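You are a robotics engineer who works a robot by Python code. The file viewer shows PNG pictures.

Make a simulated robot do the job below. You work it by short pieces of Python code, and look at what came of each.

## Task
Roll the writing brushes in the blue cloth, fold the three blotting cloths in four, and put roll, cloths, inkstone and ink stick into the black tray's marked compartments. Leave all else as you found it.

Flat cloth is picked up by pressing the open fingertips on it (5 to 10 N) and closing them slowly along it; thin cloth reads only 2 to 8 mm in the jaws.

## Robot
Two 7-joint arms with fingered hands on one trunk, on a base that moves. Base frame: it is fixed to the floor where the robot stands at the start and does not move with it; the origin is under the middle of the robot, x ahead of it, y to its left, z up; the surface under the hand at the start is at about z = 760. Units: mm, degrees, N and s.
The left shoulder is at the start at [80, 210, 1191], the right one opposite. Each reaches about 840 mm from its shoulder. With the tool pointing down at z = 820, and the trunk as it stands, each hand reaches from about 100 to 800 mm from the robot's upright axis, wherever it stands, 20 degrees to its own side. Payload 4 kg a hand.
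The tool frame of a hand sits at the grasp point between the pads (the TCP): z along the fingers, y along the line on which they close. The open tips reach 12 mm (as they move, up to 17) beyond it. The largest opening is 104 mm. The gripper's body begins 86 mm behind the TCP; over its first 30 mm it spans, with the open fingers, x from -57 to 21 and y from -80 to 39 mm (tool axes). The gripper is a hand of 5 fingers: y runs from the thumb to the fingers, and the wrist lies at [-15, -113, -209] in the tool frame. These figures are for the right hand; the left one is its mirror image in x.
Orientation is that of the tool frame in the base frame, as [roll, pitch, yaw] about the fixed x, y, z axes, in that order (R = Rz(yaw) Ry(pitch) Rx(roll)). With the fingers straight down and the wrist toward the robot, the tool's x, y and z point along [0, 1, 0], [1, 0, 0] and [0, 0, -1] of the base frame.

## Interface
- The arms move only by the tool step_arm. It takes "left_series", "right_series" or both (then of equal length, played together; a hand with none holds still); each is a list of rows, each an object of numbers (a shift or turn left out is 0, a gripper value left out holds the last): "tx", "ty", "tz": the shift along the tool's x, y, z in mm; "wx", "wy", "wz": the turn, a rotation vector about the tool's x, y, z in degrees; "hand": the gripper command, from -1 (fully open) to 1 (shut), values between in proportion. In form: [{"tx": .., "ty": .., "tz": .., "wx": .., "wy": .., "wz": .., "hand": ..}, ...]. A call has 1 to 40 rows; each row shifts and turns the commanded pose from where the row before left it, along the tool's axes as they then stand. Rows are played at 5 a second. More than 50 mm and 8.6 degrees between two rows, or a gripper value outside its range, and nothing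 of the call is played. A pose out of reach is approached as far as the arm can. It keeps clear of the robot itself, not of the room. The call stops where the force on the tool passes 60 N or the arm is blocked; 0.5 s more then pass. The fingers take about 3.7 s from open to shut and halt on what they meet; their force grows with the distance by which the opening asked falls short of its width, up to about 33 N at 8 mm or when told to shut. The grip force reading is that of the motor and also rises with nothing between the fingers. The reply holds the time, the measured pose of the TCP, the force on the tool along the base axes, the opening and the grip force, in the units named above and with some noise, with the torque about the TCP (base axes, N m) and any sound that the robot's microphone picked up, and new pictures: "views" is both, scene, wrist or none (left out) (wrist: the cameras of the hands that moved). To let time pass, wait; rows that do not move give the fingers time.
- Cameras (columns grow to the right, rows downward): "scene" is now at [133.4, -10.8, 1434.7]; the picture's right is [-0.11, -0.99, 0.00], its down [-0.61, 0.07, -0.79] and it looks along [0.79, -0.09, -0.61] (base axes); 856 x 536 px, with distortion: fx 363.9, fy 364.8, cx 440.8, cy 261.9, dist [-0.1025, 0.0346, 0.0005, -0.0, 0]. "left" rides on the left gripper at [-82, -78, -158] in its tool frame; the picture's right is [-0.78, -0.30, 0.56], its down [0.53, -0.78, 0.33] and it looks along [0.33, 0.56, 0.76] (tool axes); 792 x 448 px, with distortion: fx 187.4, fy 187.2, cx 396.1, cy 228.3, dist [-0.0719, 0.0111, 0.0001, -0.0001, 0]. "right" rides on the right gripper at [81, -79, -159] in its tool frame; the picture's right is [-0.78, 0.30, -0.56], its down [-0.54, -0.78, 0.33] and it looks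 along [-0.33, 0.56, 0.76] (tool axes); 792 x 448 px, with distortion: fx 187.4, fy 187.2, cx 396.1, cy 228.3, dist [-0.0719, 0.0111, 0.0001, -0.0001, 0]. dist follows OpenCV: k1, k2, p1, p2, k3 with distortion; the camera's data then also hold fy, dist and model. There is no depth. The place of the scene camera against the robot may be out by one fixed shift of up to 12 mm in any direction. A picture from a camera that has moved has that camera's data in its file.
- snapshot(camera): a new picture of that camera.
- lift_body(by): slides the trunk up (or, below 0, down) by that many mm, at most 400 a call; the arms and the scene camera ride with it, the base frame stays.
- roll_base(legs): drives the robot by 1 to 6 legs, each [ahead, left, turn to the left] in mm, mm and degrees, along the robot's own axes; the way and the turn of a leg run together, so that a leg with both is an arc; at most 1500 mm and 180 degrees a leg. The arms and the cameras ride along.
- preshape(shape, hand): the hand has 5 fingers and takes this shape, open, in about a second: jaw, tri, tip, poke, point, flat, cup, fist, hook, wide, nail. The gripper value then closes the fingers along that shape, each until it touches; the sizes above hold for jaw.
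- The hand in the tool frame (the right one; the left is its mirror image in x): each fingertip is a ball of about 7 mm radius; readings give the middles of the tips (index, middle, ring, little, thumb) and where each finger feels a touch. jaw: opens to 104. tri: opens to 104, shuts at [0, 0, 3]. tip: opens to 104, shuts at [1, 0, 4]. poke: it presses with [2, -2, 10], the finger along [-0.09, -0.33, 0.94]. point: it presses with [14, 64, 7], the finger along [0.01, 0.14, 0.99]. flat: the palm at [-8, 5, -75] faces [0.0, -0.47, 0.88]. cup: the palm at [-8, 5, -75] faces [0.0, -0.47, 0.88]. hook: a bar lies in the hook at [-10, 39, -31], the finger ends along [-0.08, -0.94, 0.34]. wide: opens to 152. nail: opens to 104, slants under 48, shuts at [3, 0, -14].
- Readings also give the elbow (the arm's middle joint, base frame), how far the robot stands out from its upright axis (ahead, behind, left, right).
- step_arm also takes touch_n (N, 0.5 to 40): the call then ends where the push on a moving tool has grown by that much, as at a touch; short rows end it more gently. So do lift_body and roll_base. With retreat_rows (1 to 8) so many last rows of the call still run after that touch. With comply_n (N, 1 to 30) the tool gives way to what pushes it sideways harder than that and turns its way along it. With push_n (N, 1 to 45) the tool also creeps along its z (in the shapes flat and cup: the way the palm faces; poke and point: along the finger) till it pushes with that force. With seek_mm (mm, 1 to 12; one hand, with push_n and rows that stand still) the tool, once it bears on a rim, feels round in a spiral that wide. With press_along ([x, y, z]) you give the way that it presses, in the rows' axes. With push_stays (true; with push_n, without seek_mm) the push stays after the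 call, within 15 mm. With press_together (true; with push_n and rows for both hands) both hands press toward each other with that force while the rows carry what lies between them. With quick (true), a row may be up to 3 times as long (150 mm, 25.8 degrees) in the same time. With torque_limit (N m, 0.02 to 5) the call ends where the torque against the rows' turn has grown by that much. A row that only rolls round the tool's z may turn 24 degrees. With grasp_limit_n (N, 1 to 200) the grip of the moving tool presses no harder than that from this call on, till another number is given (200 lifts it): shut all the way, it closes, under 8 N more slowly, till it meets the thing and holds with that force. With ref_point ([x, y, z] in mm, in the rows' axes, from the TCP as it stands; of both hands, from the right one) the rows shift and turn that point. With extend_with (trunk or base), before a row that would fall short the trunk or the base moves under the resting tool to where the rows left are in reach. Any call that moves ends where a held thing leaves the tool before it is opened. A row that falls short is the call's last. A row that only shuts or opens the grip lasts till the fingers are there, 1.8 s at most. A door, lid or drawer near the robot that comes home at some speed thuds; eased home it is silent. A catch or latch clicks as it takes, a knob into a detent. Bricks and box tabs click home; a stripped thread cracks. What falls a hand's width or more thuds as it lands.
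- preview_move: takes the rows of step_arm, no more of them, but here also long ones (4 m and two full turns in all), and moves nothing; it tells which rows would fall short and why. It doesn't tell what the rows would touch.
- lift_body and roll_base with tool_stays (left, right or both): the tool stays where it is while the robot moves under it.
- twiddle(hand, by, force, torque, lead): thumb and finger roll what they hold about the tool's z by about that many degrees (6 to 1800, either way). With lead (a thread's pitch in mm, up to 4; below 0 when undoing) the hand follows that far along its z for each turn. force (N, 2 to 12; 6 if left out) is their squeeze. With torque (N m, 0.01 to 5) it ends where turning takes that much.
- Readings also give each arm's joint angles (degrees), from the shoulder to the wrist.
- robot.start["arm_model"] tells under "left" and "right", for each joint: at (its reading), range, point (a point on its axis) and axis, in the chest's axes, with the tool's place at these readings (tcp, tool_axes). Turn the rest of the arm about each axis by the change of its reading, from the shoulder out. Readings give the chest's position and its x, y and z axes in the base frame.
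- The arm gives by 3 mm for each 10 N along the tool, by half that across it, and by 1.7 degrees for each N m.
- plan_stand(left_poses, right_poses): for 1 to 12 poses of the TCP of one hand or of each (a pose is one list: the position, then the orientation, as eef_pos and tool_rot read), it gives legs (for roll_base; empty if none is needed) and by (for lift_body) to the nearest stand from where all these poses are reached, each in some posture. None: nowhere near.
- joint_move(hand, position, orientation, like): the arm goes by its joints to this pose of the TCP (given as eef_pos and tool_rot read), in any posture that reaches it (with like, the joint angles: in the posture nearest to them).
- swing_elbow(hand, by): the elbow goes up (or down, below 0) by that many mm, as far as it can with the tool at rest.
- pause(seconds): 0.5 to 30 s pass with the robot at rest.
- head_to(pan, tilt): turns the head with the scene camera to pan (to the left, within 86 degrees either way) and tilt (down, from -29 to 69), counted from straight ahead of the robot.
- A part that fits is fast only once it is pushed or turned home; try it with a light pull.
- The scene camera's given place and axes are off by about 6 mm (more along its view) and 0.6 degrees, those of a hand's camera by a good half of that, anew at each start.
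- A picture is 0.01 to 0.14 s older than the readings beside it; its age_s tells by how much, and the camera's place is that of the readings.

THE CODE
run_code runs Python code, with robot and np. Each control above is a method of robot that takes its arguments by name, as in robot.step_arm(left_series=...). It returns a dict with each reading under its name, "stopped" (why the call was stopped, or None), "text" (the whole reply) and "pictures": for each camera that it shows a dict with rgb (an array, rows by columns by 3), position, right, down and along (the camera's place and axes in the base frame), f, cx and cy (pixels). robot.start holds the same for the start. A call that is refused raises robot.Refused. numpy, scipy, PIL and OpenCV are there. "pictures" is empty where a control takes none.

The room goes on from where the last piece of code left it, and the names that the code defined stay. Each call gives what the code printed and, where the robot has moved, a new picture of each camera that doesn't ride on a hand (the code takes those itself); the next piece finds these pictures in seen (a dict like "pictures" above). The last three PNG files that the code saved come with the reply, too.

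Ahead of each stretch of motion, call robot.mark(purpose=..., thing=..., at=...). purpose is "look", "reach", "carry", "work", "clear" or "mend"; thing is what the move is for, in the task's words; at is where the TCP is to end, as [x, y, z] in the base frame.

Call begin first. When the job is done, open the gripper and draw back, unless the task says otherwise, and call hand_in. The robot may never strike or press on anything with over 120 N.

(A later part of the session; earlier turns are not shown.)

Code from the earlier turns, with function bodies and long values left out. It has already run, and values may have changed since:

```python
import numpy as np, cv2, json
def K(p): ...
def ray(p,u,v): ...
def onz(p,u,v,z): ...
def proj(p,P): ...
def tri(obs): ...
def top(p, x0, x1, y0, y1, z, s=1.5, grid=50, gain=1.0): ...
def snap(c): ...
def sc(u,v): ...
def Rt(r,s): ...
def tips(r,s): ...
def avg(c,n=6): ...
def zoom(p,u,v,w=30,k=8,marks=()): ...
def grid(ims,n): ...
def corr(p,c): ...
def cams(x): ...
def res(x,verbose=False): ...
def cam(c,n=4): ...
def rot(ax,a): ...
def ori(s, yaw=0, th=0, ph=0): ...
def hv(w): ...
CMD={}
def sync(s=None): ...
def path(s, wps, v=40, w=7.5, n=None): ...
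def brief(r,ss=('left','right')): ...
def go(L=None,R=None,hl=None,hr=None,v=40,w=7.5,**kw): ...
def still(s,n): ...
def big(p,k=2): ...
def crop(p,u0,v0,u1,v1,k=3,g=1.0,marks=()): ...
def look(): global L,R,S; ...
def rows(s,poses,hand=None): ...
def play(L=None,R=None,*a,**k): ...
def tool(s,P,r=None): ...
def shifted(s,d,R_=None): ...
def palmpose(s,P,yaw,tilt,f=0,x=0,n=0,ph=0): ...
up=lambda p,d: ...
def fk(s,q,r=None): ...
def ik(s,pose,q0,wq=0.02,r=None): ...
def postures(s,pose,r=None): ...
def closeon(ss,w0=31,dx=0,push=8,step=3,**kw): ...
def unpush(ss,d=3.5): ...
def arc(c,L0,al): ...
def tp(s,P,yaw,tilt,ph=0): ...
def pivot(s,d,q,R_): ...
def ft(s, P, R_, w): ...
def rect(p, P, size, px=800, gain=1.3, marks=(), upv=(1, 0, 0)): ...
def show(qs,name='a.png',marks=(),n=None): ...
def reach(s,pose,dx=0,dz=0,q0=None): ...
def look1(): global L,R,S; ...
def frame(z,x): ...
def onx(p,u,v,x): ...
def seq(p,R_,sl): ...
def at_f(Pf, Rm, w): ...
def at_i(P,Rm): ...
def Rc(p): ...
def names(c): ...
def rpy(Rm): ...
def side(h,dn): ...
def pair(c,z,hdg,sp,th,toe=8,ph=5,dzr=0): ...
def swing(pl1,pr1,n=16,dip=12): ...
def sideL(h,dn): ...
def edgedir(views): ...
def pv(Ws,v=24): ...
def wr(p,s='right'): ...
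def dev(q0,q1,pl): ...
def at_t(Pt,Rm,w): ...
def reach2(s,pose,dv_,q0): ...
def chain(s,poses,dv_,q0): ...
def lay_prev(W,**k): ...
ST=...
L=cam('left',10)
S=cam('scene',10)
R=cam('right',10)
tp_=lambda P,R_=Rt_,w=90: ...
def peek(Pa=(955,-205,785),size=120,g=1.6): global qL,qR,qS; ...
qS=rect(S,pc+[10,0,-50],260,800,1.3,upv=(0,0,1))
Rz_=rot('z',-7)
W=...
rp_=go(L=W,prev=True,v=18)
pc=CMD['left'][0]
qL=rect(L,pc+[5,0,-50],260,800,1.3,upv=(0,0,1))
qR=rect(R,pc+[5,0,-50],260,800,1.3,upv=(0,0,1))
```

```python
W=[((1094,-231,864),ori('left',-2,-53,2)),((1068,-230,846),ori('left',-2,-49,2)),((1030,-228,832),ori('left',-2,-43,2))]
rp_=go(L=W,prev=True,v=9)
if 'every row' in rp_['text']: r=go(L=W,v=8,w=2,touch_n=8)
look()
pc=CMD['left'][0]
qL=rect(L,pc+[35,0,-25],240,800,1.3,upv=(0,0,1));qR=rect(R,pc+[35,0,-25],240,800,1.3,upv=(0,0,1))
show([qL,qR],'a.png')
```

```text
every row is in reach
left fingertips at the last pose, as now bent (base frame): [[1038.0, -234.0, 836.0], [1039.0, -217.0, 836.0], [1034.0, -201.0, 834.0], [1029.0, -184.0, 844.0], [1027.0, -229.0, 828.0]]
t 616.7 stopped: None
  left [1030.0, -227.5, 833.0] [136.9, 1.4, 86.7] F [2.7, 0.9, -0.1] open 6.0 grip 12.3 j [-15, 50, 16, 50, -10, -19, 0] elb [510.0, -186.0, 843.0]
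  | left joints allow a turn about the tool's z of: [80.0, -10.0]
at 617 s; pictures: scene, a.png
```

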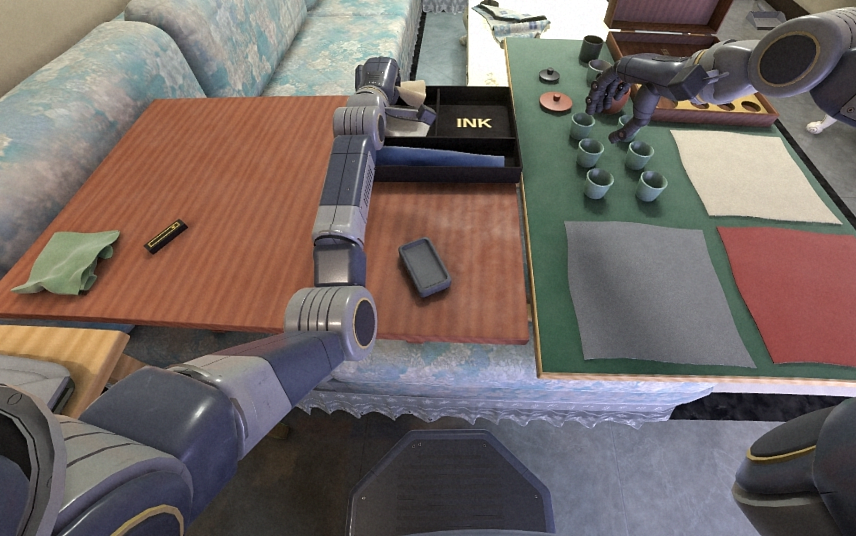

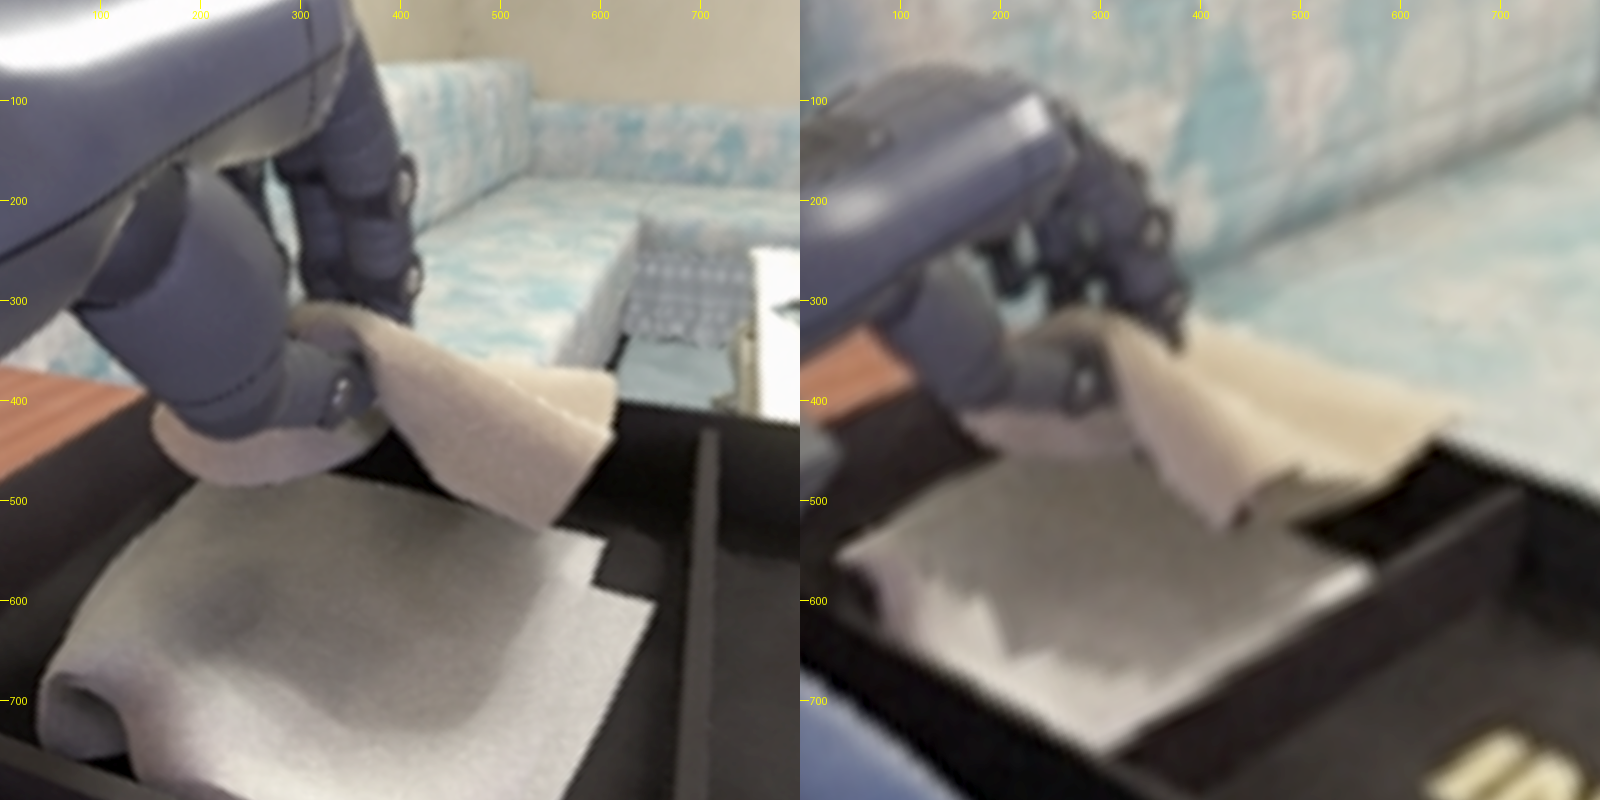

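```python
for nm_,a_,b_ in [('nr',(545,530),(428,532)),('nl',(153,418),(158,408)),('nl low',(235,484),(255,457)),('rim r',(612,405),(632,435)),('white loop top',(75,678),(50,560))]:
    X_,er_=tri([(qL,*a_),(qR,*b_)]);print(nm_,X_.round(),(X_-pc).round(),er_)
print(onz(qL,612,405,800).round())
```

```text
nr [1015. -280.  803.] [-15. -52. -29.] [0.0, 0.0]
nl [1004. -188.  818.] [-26.  40. -14.] [3.5, 3.5]
nl low [1059. -172.  771.] [ 29.  56. -61.] [0.0, 0.0]
rim r [1101. -288.  799.] [ 71. -60. -33.] [0.9, 0.9]
white loop top [ 947. -205.  796.] [-83.  23. -36.] [0.0, 0.0]
[1098. -288.  800.]
at 617 s; pictures: none, as the robot has not moved
```

```python
W=[((1000,-230,823),ori('left',-2,-40,2)),((969,-230,815),ori('left',-2,-36,2))]
print(reach2('left',W[-1],[0,0,0],ST['left_joint angles']))
r=go(L=W,v=8,w=2,touch_n=7)
look()
pc=CMD['left'][0]
qL=rect(L,pc+[45,0,-25],240,800,1.3,upv=(0,0,1));qR=rect(R,pc+[45,0,-25],240,800,1.3,upv=(0,0,1))
show([qL,qR],'a.png')
```

```text
([-19, 41, 16, 67, -10, -34, 0], 0.0, [474, -190, 813])
t 619.7 stopped: None
  left [968.5, -229.1, 815.3] [143.8, 1.6, 87.0] F [3.5, 0.0, 0.3] open 6.0 grip 11.6 j [-19, 41, 16, 68, -10, -34, 1] elb [471.0, -189.0, 811.0]
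  | left joints allow a turn about the tool's z of: [110.0, -110.0]
at 620 s; pictures: scene, a.png
```

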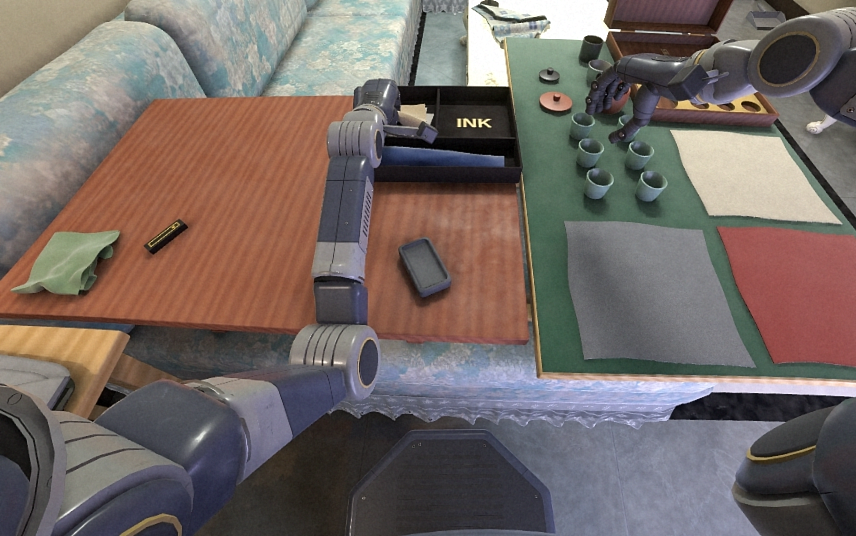

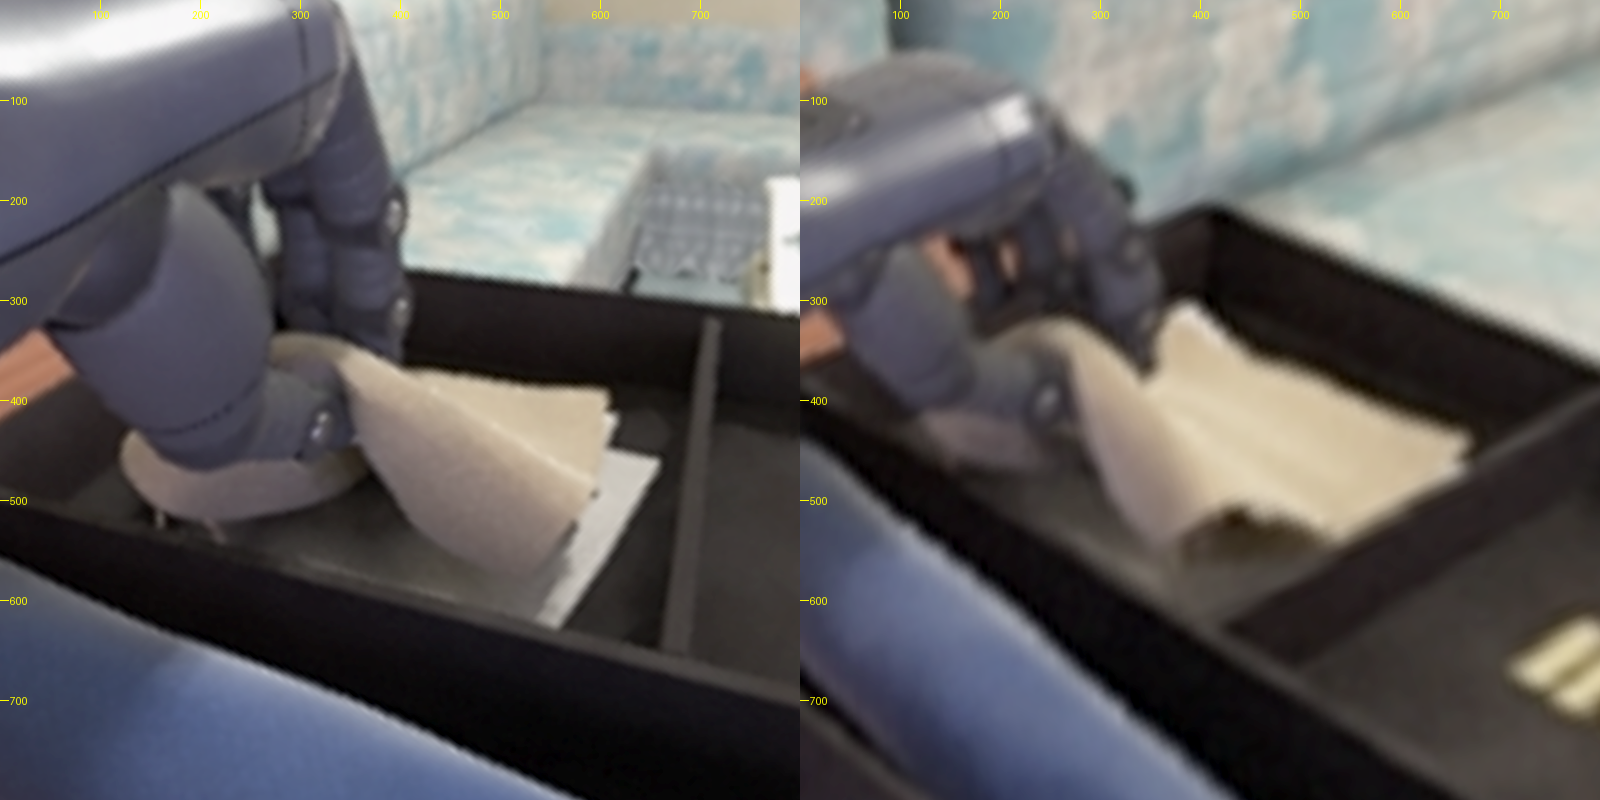

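```python
for nm_,a_,b_ in [('nr',(535,572),(378,553)),('fr',(607,392),(672,437)),('loop top',(595,488),(440,505))]:
    X_,er_=tri([(qL,*a_),(qR,*b_)]);print(nm_,X_.round(),(X_-pc).round(),er_)
for zz_ in (776,782): print(zz_,onz(qL,607,392,zz_).round(),onz(qL,535,572,zz_).round(),onz(qR,365,315,zz_).round(),onz(qL,420,370,zz_).round())
for zz_ in (790,800): print(zz_,onz(qL,122,450,zz_).round(),onz(qL,200,520,zz_).round())
```

```text
nr [ 950. -283.  790.] [-19. -53. -25.] [1.0, 1.0]
fr [1076. -286.  772.] [107. -56. -43.] [0.7, 0.7]
loop top [ 964. -292.  804.] [ -5. -62. -11.] [0.0, 0.0]
776 [1068. -287.  776.] [ 965. -281.  776.] [1066. -164.  776.] [1063. -221.  776.]
782 [1055. -288.  782.] [ 958. -282.  782.] [1058. -172.  782.] [1051. -225.  782.]
790 [ 962. -169.  790.] [ 941. -205.  790.]
800 [ 949. -180.  800.] [ 930. -214.  800.]
at 620 s; pictures: none, as the robot has not moved
```

```python
r=go(L=[((975,-231,807),ori('left',-2,-25,2))],v=4,w=3,touch_n=6)
robot.mark(purpose='clear',thing='beige blotting cloth',at=[943,-219,890])
p0=CMD['left'][0].copy();R_=CMD['left'][1]
ws=[hv(w) for w in [14,22,30,37,42,42,42,42]]
P_=[(p0+d_,R_) for d_ in np.array([[-1,0,1],[-3,0,3],[-6,0,6],[-10,0,10],[-14,0,18],[-19,2,34],[-25,6,56],[-32,12,80]])]
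r=play(P_,None,ws)
look()
qL=rect(L,(1017,-232,775),240,800,1.3);qR=rect(R,(1017,-232,775),240,800,1.3,upv=(0,0,1))
show([qL,qR],'a.png')
top(L,900,1130,-350,-120,780,3.5,grid=20,gain=1.3).save('b.png')
```

```text
t 621.2 stopped: None
  left [974.8, -230.1, 807.9] [155.1, 1.9, 87.3] F [1.4, -0.1, 0.6] open 6.0 grip 11.4 j [-18, 49, 17, 61, -11, -46, 0] elb [503.0, -194.0, 839.0]
  | left joints allow a turn about the tool's z of: [80.0, -80.0]
t 623.4 stopped: None
  left [942.5, -218.7, 887.6] [155.1, 1.9, 87.3] F [2.0, 0.2, 0.0] open 39.8 grip 0.1 j [-18, 51, 16, 74, -10, -62, -2] elb [511.0, -197.0, 848.0]
  | left joints allow a turn about the tool's z of: [100.0, -100.0]
at 623 s; pictures: scene, a.png, b.png
```

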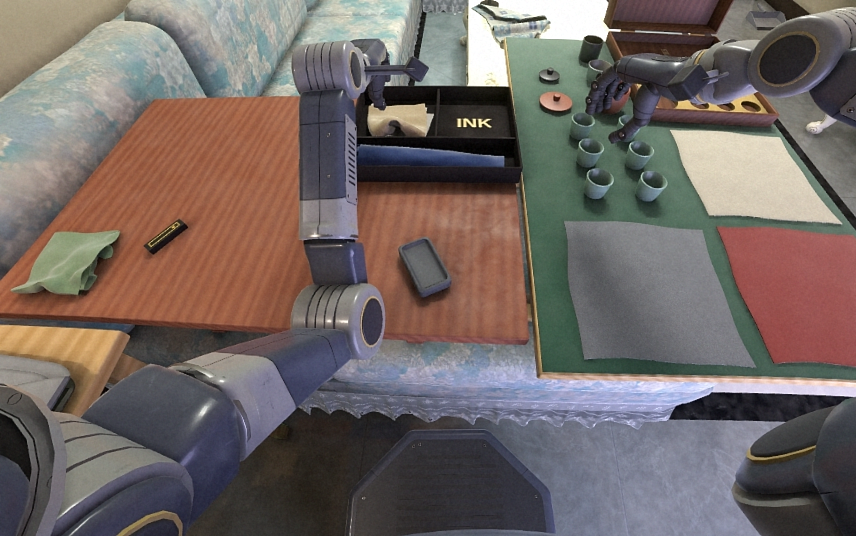

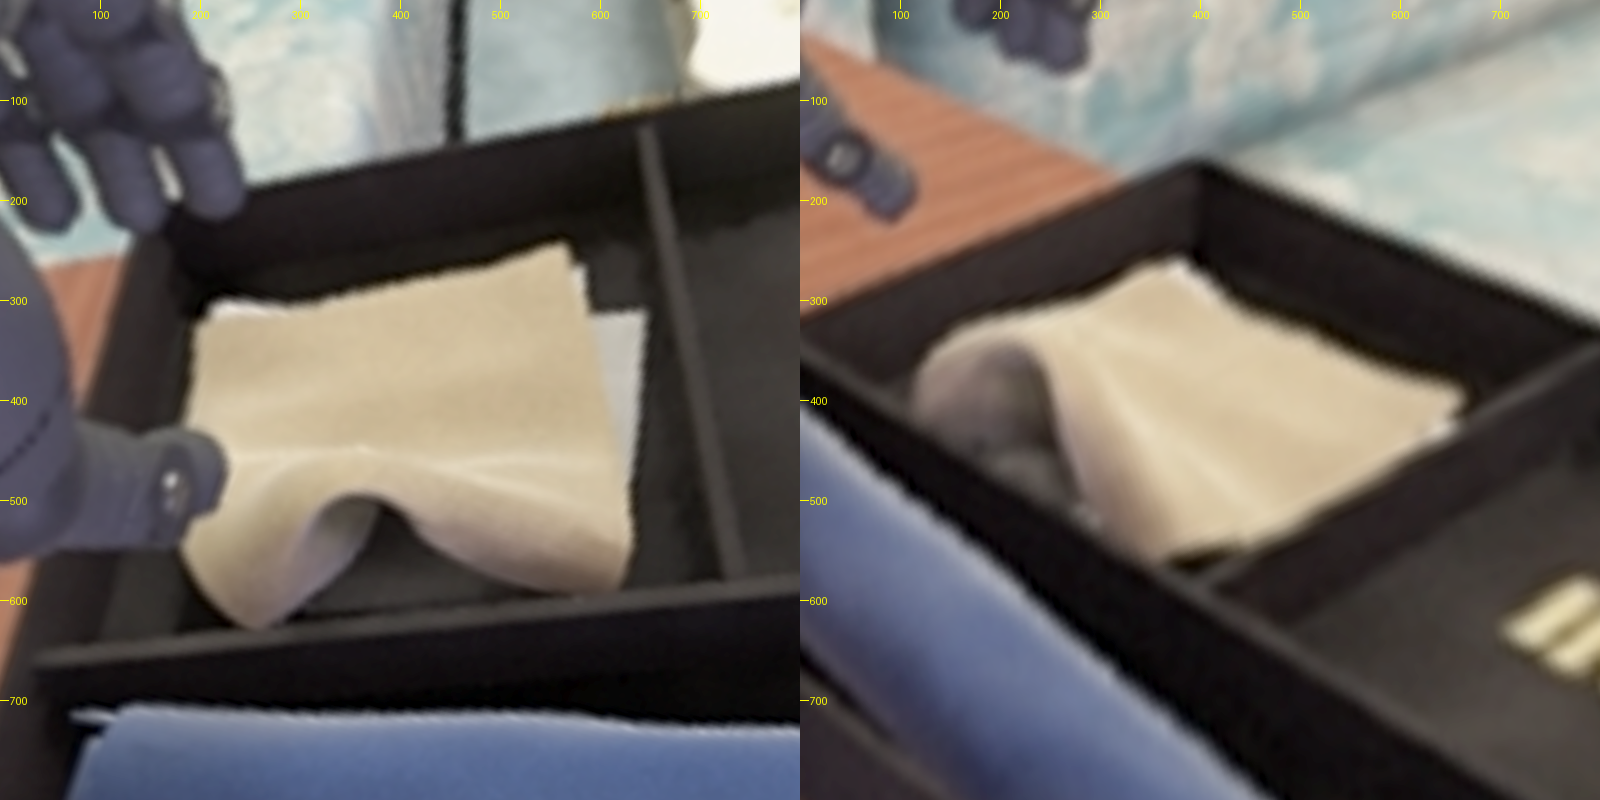

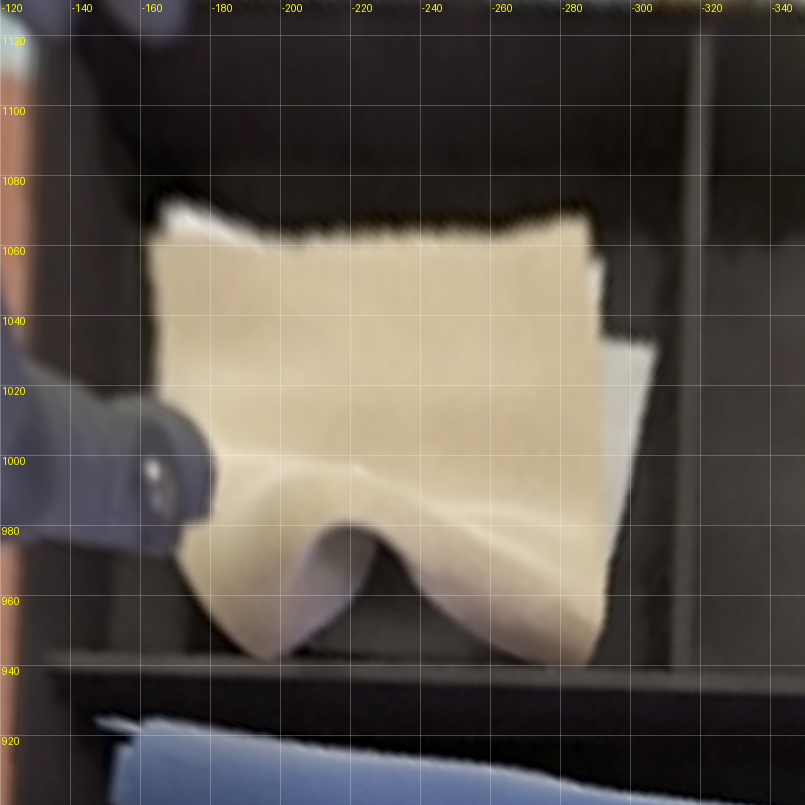

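```python
Pa=(965,-228,795)
qL=rect(L,Pa,150,600,1.5,upv=(0,0,1));qR=rect(R,Pa,150,600,1.5,upv=(0,0,1));qS=rect(S,Pa,150,600,1.5,upv=(0,0,1))
show([qL,qR,qS],'a.png')
```

```text
at 623 s; pictures: a.png
```

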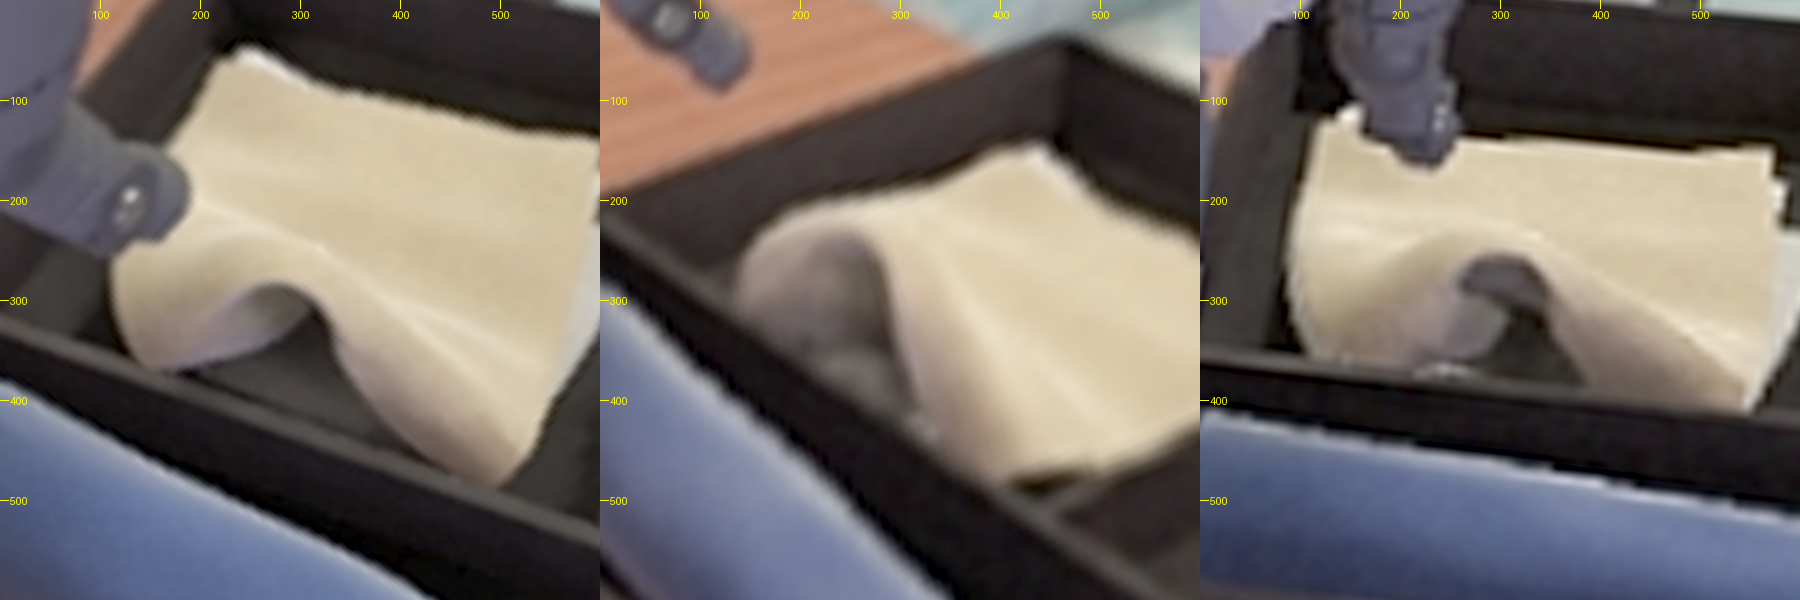

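```python
print('apex',tri([(qL,278,283),(qR,240,228),(qS,300,255)]))
print('left foot',tri([(qL,150,370),(qR,142,310),(qS,150,365)]))
print('right foot',tri([(qL,505,485),(qR,400,487),(qS,545,410)]))
print(tips(ST,'left').round())
```

```text
apex (array([ 944.03191226, -230.95070939,  824.25074856]), [0.8, 0.4, 0.8])
left foot (array([ 938.00673077, -197.32000836,  788.83368469]), [2.9, 0.6, 2.9])
right foot (array([ 939.11550572, -290.79364512,  785.0980735 ]), [2.2, 1.1, 2.2])
[[ 970. -225.  896.]
 [ 970. -209.  895.]
 [ 970. -193.  899.]
 [ 967. -176.  910.]
 [ 918. -218.  873.]]
at 623 s; pictures: none, as the robot has not moved
```

```python
robot.mark(purpose='work',thing='beige blotting cloth (pat flat)',at=[962,-220,793])
Rpz=ori('left',-2,-3,0)
W=[((955,-232,862),ori('left',-2,-8,1)),((959,-235,838),Rpz)]
n_=max(len(path('left',W,12,5)),7)
r=play(path('left',W,12,5,n_),None,[hv(w) for w in np.linspace(36,6,n_)])
W=[((960,-229,815),Rpz),((962,-221,797),Rpz),((962,-219,787),Rpz)]
r=go(L=W,v=6,w=3,touch_n=6)
print(tips(r,'left').round(1))
look()
qL=rect(L,Pa,170,600,1.5,upv=(0,0,1));qR=rect(R,Pa,170,600,1.5,upv=(0,0,1));qS=rect(S,Pa,170,600,1.5,upv=(0,0,1))
show([qL,qR,qS],'a.png')
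```

```text
t 625.2 stopped: None
  left [959.1, -234.7, 838.8] [177.0, 0.0, 88.1] F [0.8, 0.8, -0.6] open 8.0 grip 0.1 j [-15, 67, 14, 45, -16, -71, 2] elb [560.0, -200.0, 917.0]
  | left joints allow a turn about the tool's z of: [50.0, -50.0]
t 628.1 stopped: None
  left [962.2, -218.8, 788.1] [176.9, 0.0, 88.1] F [0.9, 0.5, 1.7] open 6.0 grip 0.0 j [-13, 63, 15, 44, -14, -65, 1] elb [551.0, -189.0, 896.0]
  | left joints allow a turn about the tool's z of: [50.0, -50.0]
[[ 972.  -224.5  784.4]
 [ 973.  -208.3  784.9]
 [ 974.3 -191.6  788.4]
 [ 974.2 -176.5  800.6]
 [ 951.3 -219.4  784.5]]
at 628 s; pictures: scene, a.png
```

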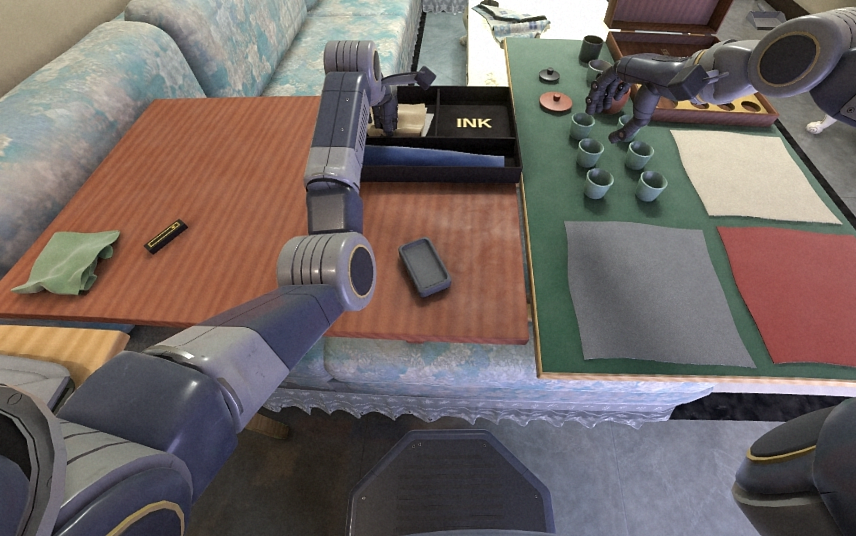

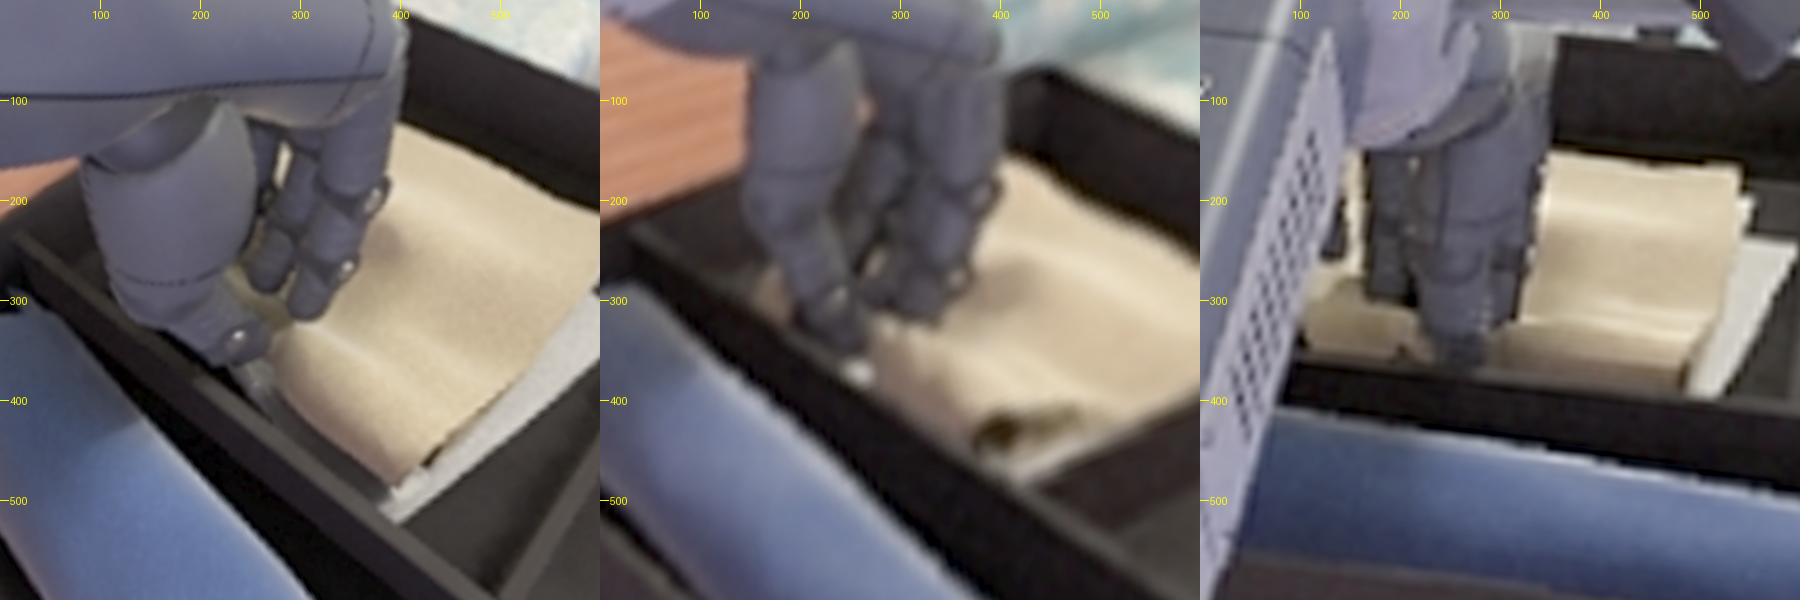

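```python
robot.mark(purpose='reach',thing='green blotting cloth, folded in four',at=[615,335,780])
W=[((960,-219,815),Rpz),((935,-200,880),ori('left',0,-12,1))]
n_=len(path('left',W,16,4))
r=go(L=W,hl=[hv(w) for w in np.r_[6,6,np.linspace(12,42,n_-2)]],v=16,w=4)
look()
qL=rect(L,(1005,-232,780),220,600,1.3);qR=rect(R,(1005,-232,780),220,600,1.3,upv=(0,0,1));qS=rect(S,(1005,-232,780),220,600,1.3,upv=(0,0,1))
show([qL,qR,qS],'a.png')
grid([top(S,520,780,200,440,770,3,grid=20,gain=1.2),top(S,250,650,50,450,790,1.95,grid=50,gain=1.2)],2).save('b.png')
```

```text
t 630.4 stopped: None
  left [934.6, -199.5, 880.5] [168.1, 1.2, 89.7] F [1.0, -0.5, -1.5] open 39.8 grip 0.1 j [-15, 59, 15, 67, -13, -75, -1] elb [539.0, -192.0, 880.0]
  | left joints allow a turn about the tool's z of: [80.0, -80.0]
at 630 s; pictures: scene, a.png, b.png
```

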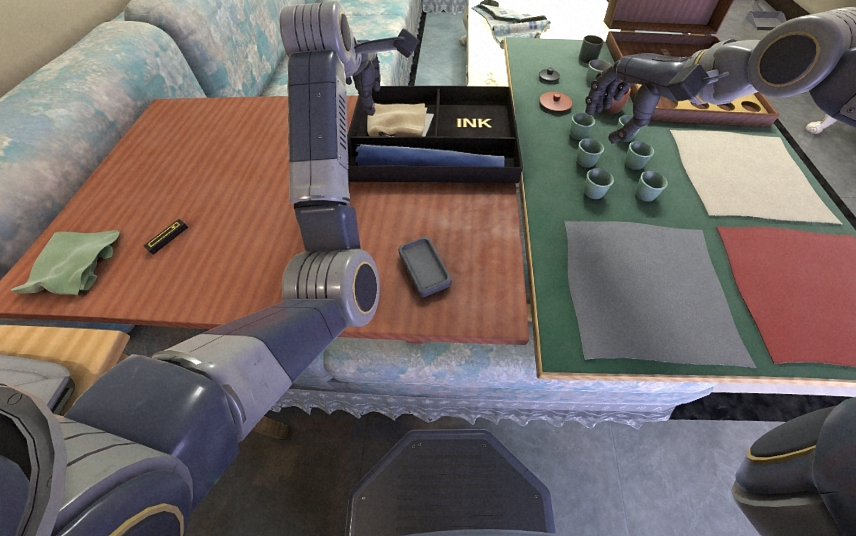

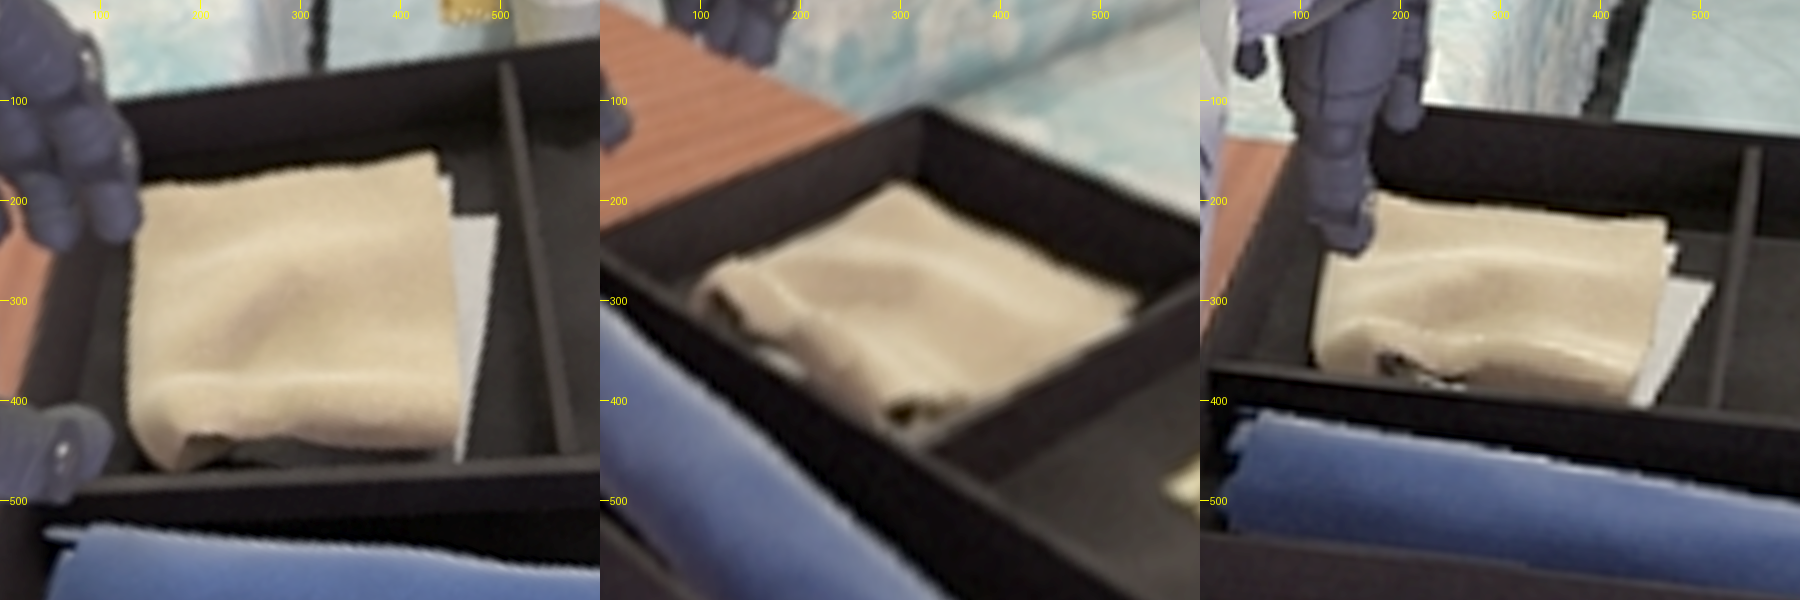

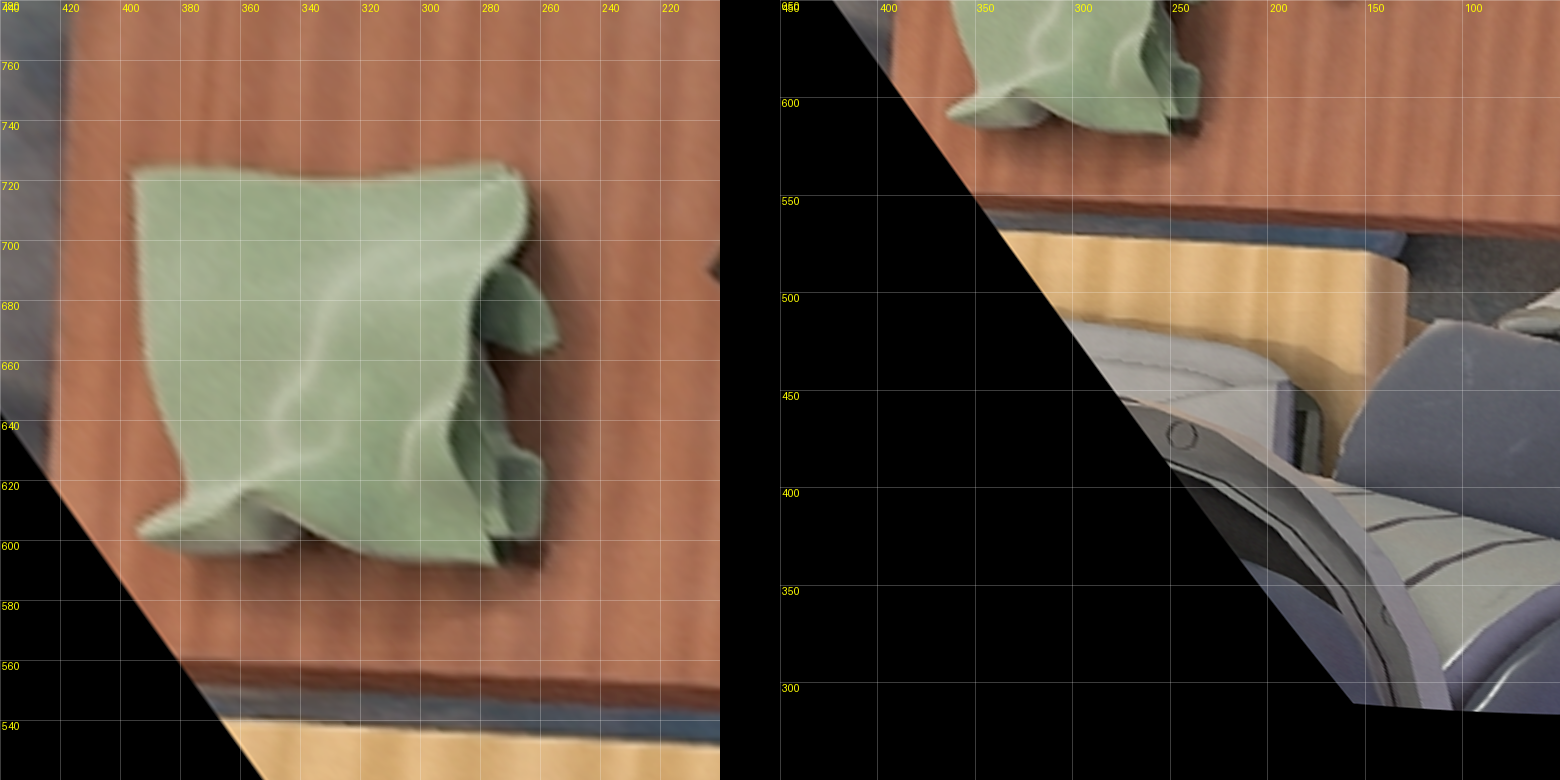

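```python
def clr(s,pose,dv_,q0):
    rr=dict(ST);rr['chest position']=list(np.array(ST['chest position'])+dv_)
    q,e_=ik(s,(np.array(pose[0],float),pose[1]),np.array(q0,float),r=rr);P=fk(s,q,rr)[2]
    el,wr_=P[3],P[5];pts__=np.array([el+(wr_-el)*t for t in np.linspace(0,1,30)])
    dd=np.sqrt(np.maximum(pts__[:,0]-485,0)**2+np.maximum(175-pts__[:,1],0)**2+np.maximum(pts__[:,2]-810,0)**2)
    return q,el.round(),wr_.round(),dd.min().round(),round(float(e_),1)
for dz_ in (0,70):
    q=ST['left_joint angles'];print('dz',dz_)
    for P_ in [((850,0,920+dz_/2),ori('left',3,-16,1)),((700,220,900),ori('left',5,-20,2)),((590,330,840),ori('left',3,-24,2)),((617,335,779),ori('left',3,-24,2)),((640,330,880),ori('left',3,-38,2))]:
        q,*rest=clr('left',P_,[0,0,dz_],q);print(q.round().astype(int).tolist(),*rest)
```

```text
dz 0
[4, 54, 23, 87, 1, -89, -23] [ 535. -119.  862.] [ 683.   10. 1090.] 296.0 0.0
[34, 55, 37, 85, 20, -102, -51] [504.  -4. 865.] [ 521.  227. 1057.] 159.0 0.0
[56, 56, 43, 65, 27, -104, -74] [446.  67. 872.] [401. 342. 984.] 98.0 0.0
[55, 53, 43, 58, 28, -94, -80] [444.  54. 857.] [428. 347. 923.] 73.0 0.0
[52, 57, 48, 64, 36, -98, -74] [464.  59. 879.] [421. 341. 975.] 103.0 0.0
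dz 70
[3, 49, 24, 88, 2, -85, -24] [ 517. -122.  911.] [ 683.   10. 1125.] 313.0 0.0
[33, 45, 39, 84, 24, -94, -56] [478. -26. 899.] [ 521.  227. 1057.] 182.0 0.0
[57, 50, 43, 61, 30, -97, -81] [431.  51. 916.] [401. 342. 984.] 132.0 0.0
[57, 48, 43, 49, 31, -87, -87] [429.  47. 911.] [428. 347. 923.] 106.0 0.0
[53, 51, 48, 59, 40, -93, -82] [448.  46. 923.] [421. 341. 975.] 133.0 0.0
at 630 s; pictures: none, as the robot has not moved
```

```python
Sprev=S
Rg_=ori('left',6,-24,2)
W=[((850,0,900),ori('left',4,-17,1)),((700,220,885),ori('left',6,-22,2)),((588,326,835),Rg_)]
rp_=go(L=W,prev=True,v=30)
if 'every row' in rp_['text']: r=go(L=W,v=30,w=5)
look()
Pa=(625,330,775)
qL=rect(L,Pa,200,700,1.3,upv=(0,0,1));qS0=rect(Sprev,Pa,200,700,1.3,upv=(0,0,1))
show([qL,qS0],'a.png')
top(L,540,780,220,440,770,3,grid=20,gain=1.2).save('b.png')
print(clr('left',((617,335,779),Rg_),[0,0,0],ST['left_joint angles']))
```

```text
every row is in reach
left fingertips at the last pose, as now bent (base frame): [[615.0, 323.0, 843.0], [613.0, 340.0, 842.0], [611.0, 356.0, 846.0], [606.0, 372.0, 856.0], [562.0, 324.0, 820.0]]
t 636.7 stopped: None
  left [587.2, 327.6, 835.0] [156.1, 2.0, 95.2] F [2.0, -0.1, 0.3] open 39.8 grip 0.1 j [56, 53, 42, 70, 29, -103, -71] elb [443.0, 58.9, 859.0]
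  | left joints allow a turn about the tool's z of: [90.0, -220.0]
(array([ 53.79406153,  50.51873111,  42.43452122,  61.38410737,
        28.9089508 , -92.68965703, -76.51246252]), array([443.,  47., 848.]), array([427., 337., 923.]), np.float64(69.0), 0.0)
at 637 s; pictures: scene, a.png, b.png
```

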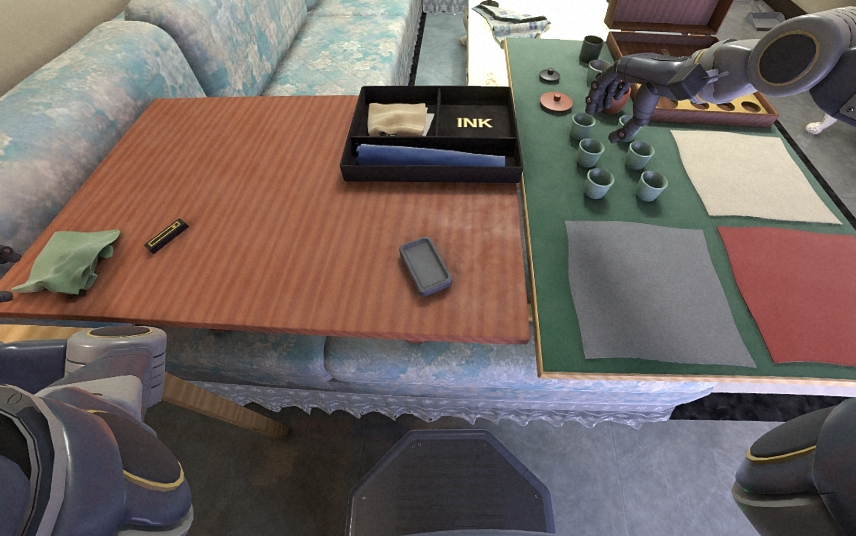

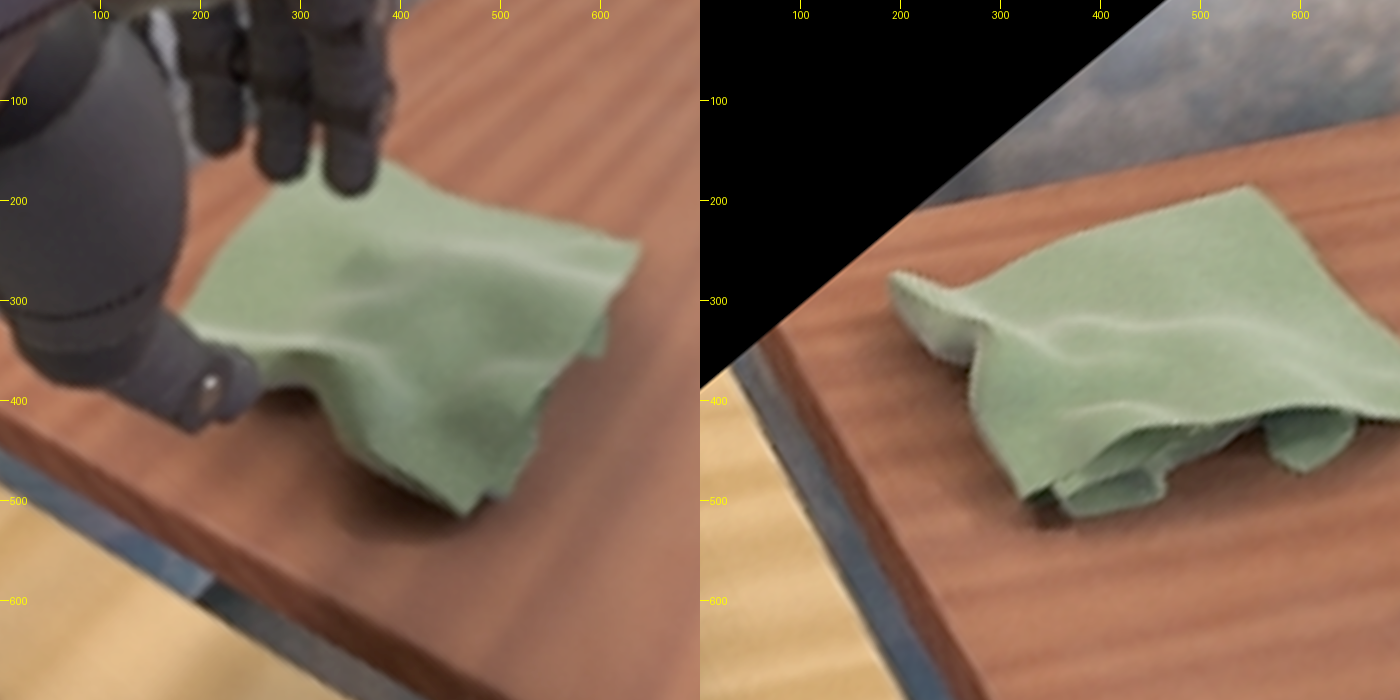

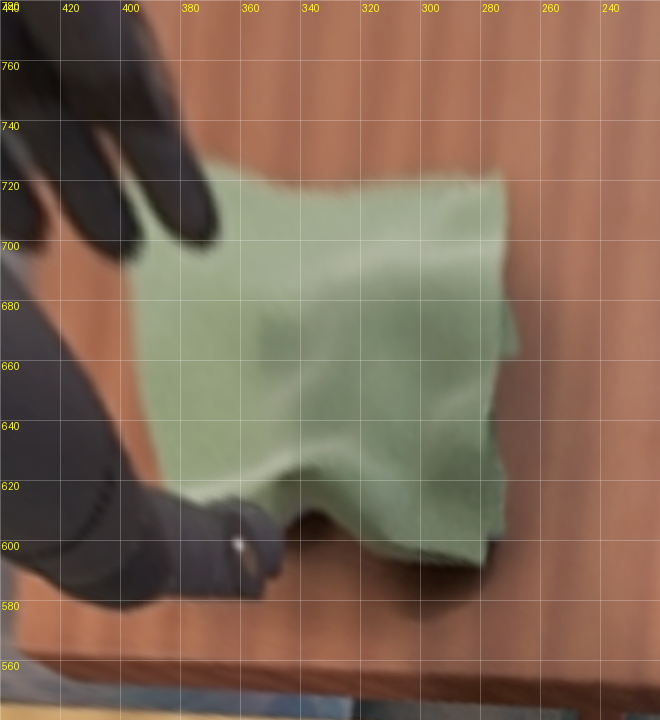

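```python
print('lip',tri([(qL,305,352),(qS0,287,322)]))
print('under',tri([(qL,298,388),(qS0,272,362)]))
print('nr',tri([(qL,465,516),(qS0,325,500)]))
for zz_ in (765,770,775,780): print(zz_,onz(qL,298,388,zz_).round(),onz(qL,335,430,zz_).round(),onz(qL,262,392,zz_).round())
show([rect(L,(605,332,772),90,800,1.8,upv=(0,0,1))],'a.png')
```

```text
lip (array([607.32914429, 333.67924507, 787.03492715]), [0.1, 0.1])
under (array([603.36077206, 334.16695208, 775.17852479]), [1.0, 1.0])
nr (array([595.16877955, 279.79213502, 764.82123673]), [0.1, 0.1])
765 [613. 340. 765.] [604. 323. 765.] [606. 348. 765.]
770 [609. 338. 770.] [600. 321. 770.] [603. 346. 770.]
775 [605. 335. 775.] [597. 318. 775.] [599. 343. 775.]
780 [601. 332. 780.] [593. 316. 780.] [595. 340. 780.]
at 637 s; pictures: a.png
```

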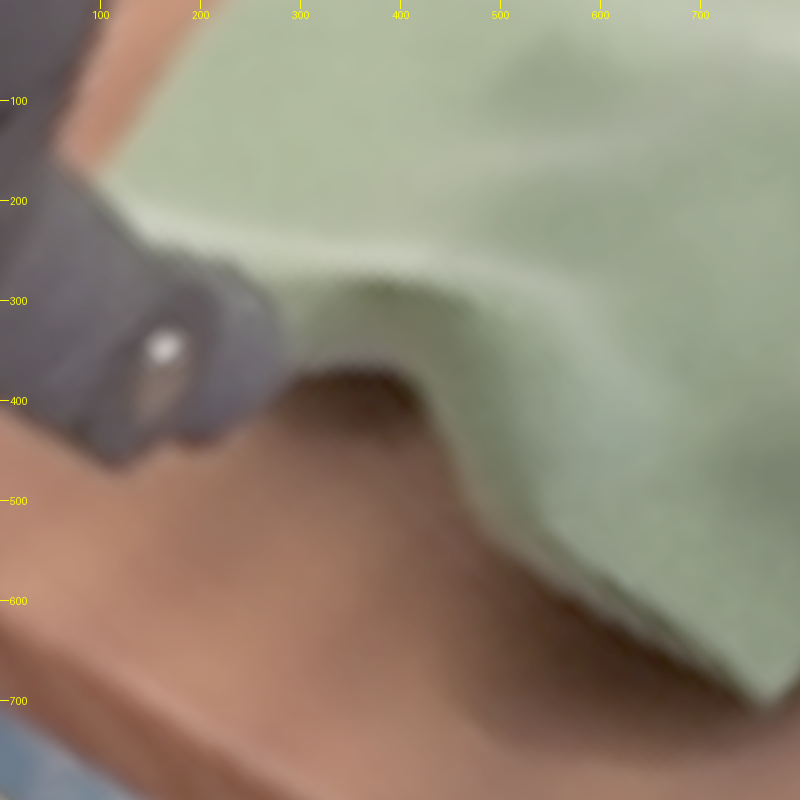

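```python
W=[(at_t(P_,Rg_,42),Rg_) for P_ in [(572,330,795),(584,332,772),(601,334,769.3)]]
r=go(L=W,hl=hv(42),v=10,w=3,touch_n=9)
print(tips(r,'left').round(1))
look()
show([rect(L,(620,335,775),150,800,1.5,upv=(0,0,1))],'a.png')
```

```text
t 640.0 stopped: None
  left [625.5, 337.6, 783.9] [156.2, 2.0, 95.2] F [0.2, 0.1, 3.7] open 41.2 grip 0.0 j [54, 52, 42, 60, 29, -92, -76] elb [445.0, 50.0, 852.0]
  | left_touch: [-, -, -, -, [-3.9, -32.0, 12.7]]
  | left joints allow a turn about the tool's z of: [60.0, -200.0]
[[652.9 334.3 791.3]
 [651.2 350.9 790.9]
 [649.4 367.5 794.4]
 [644.1 383.5 805.5]
 [601.5 335.3 770.4]]
at 640 s; pictures: scene, a.png
```

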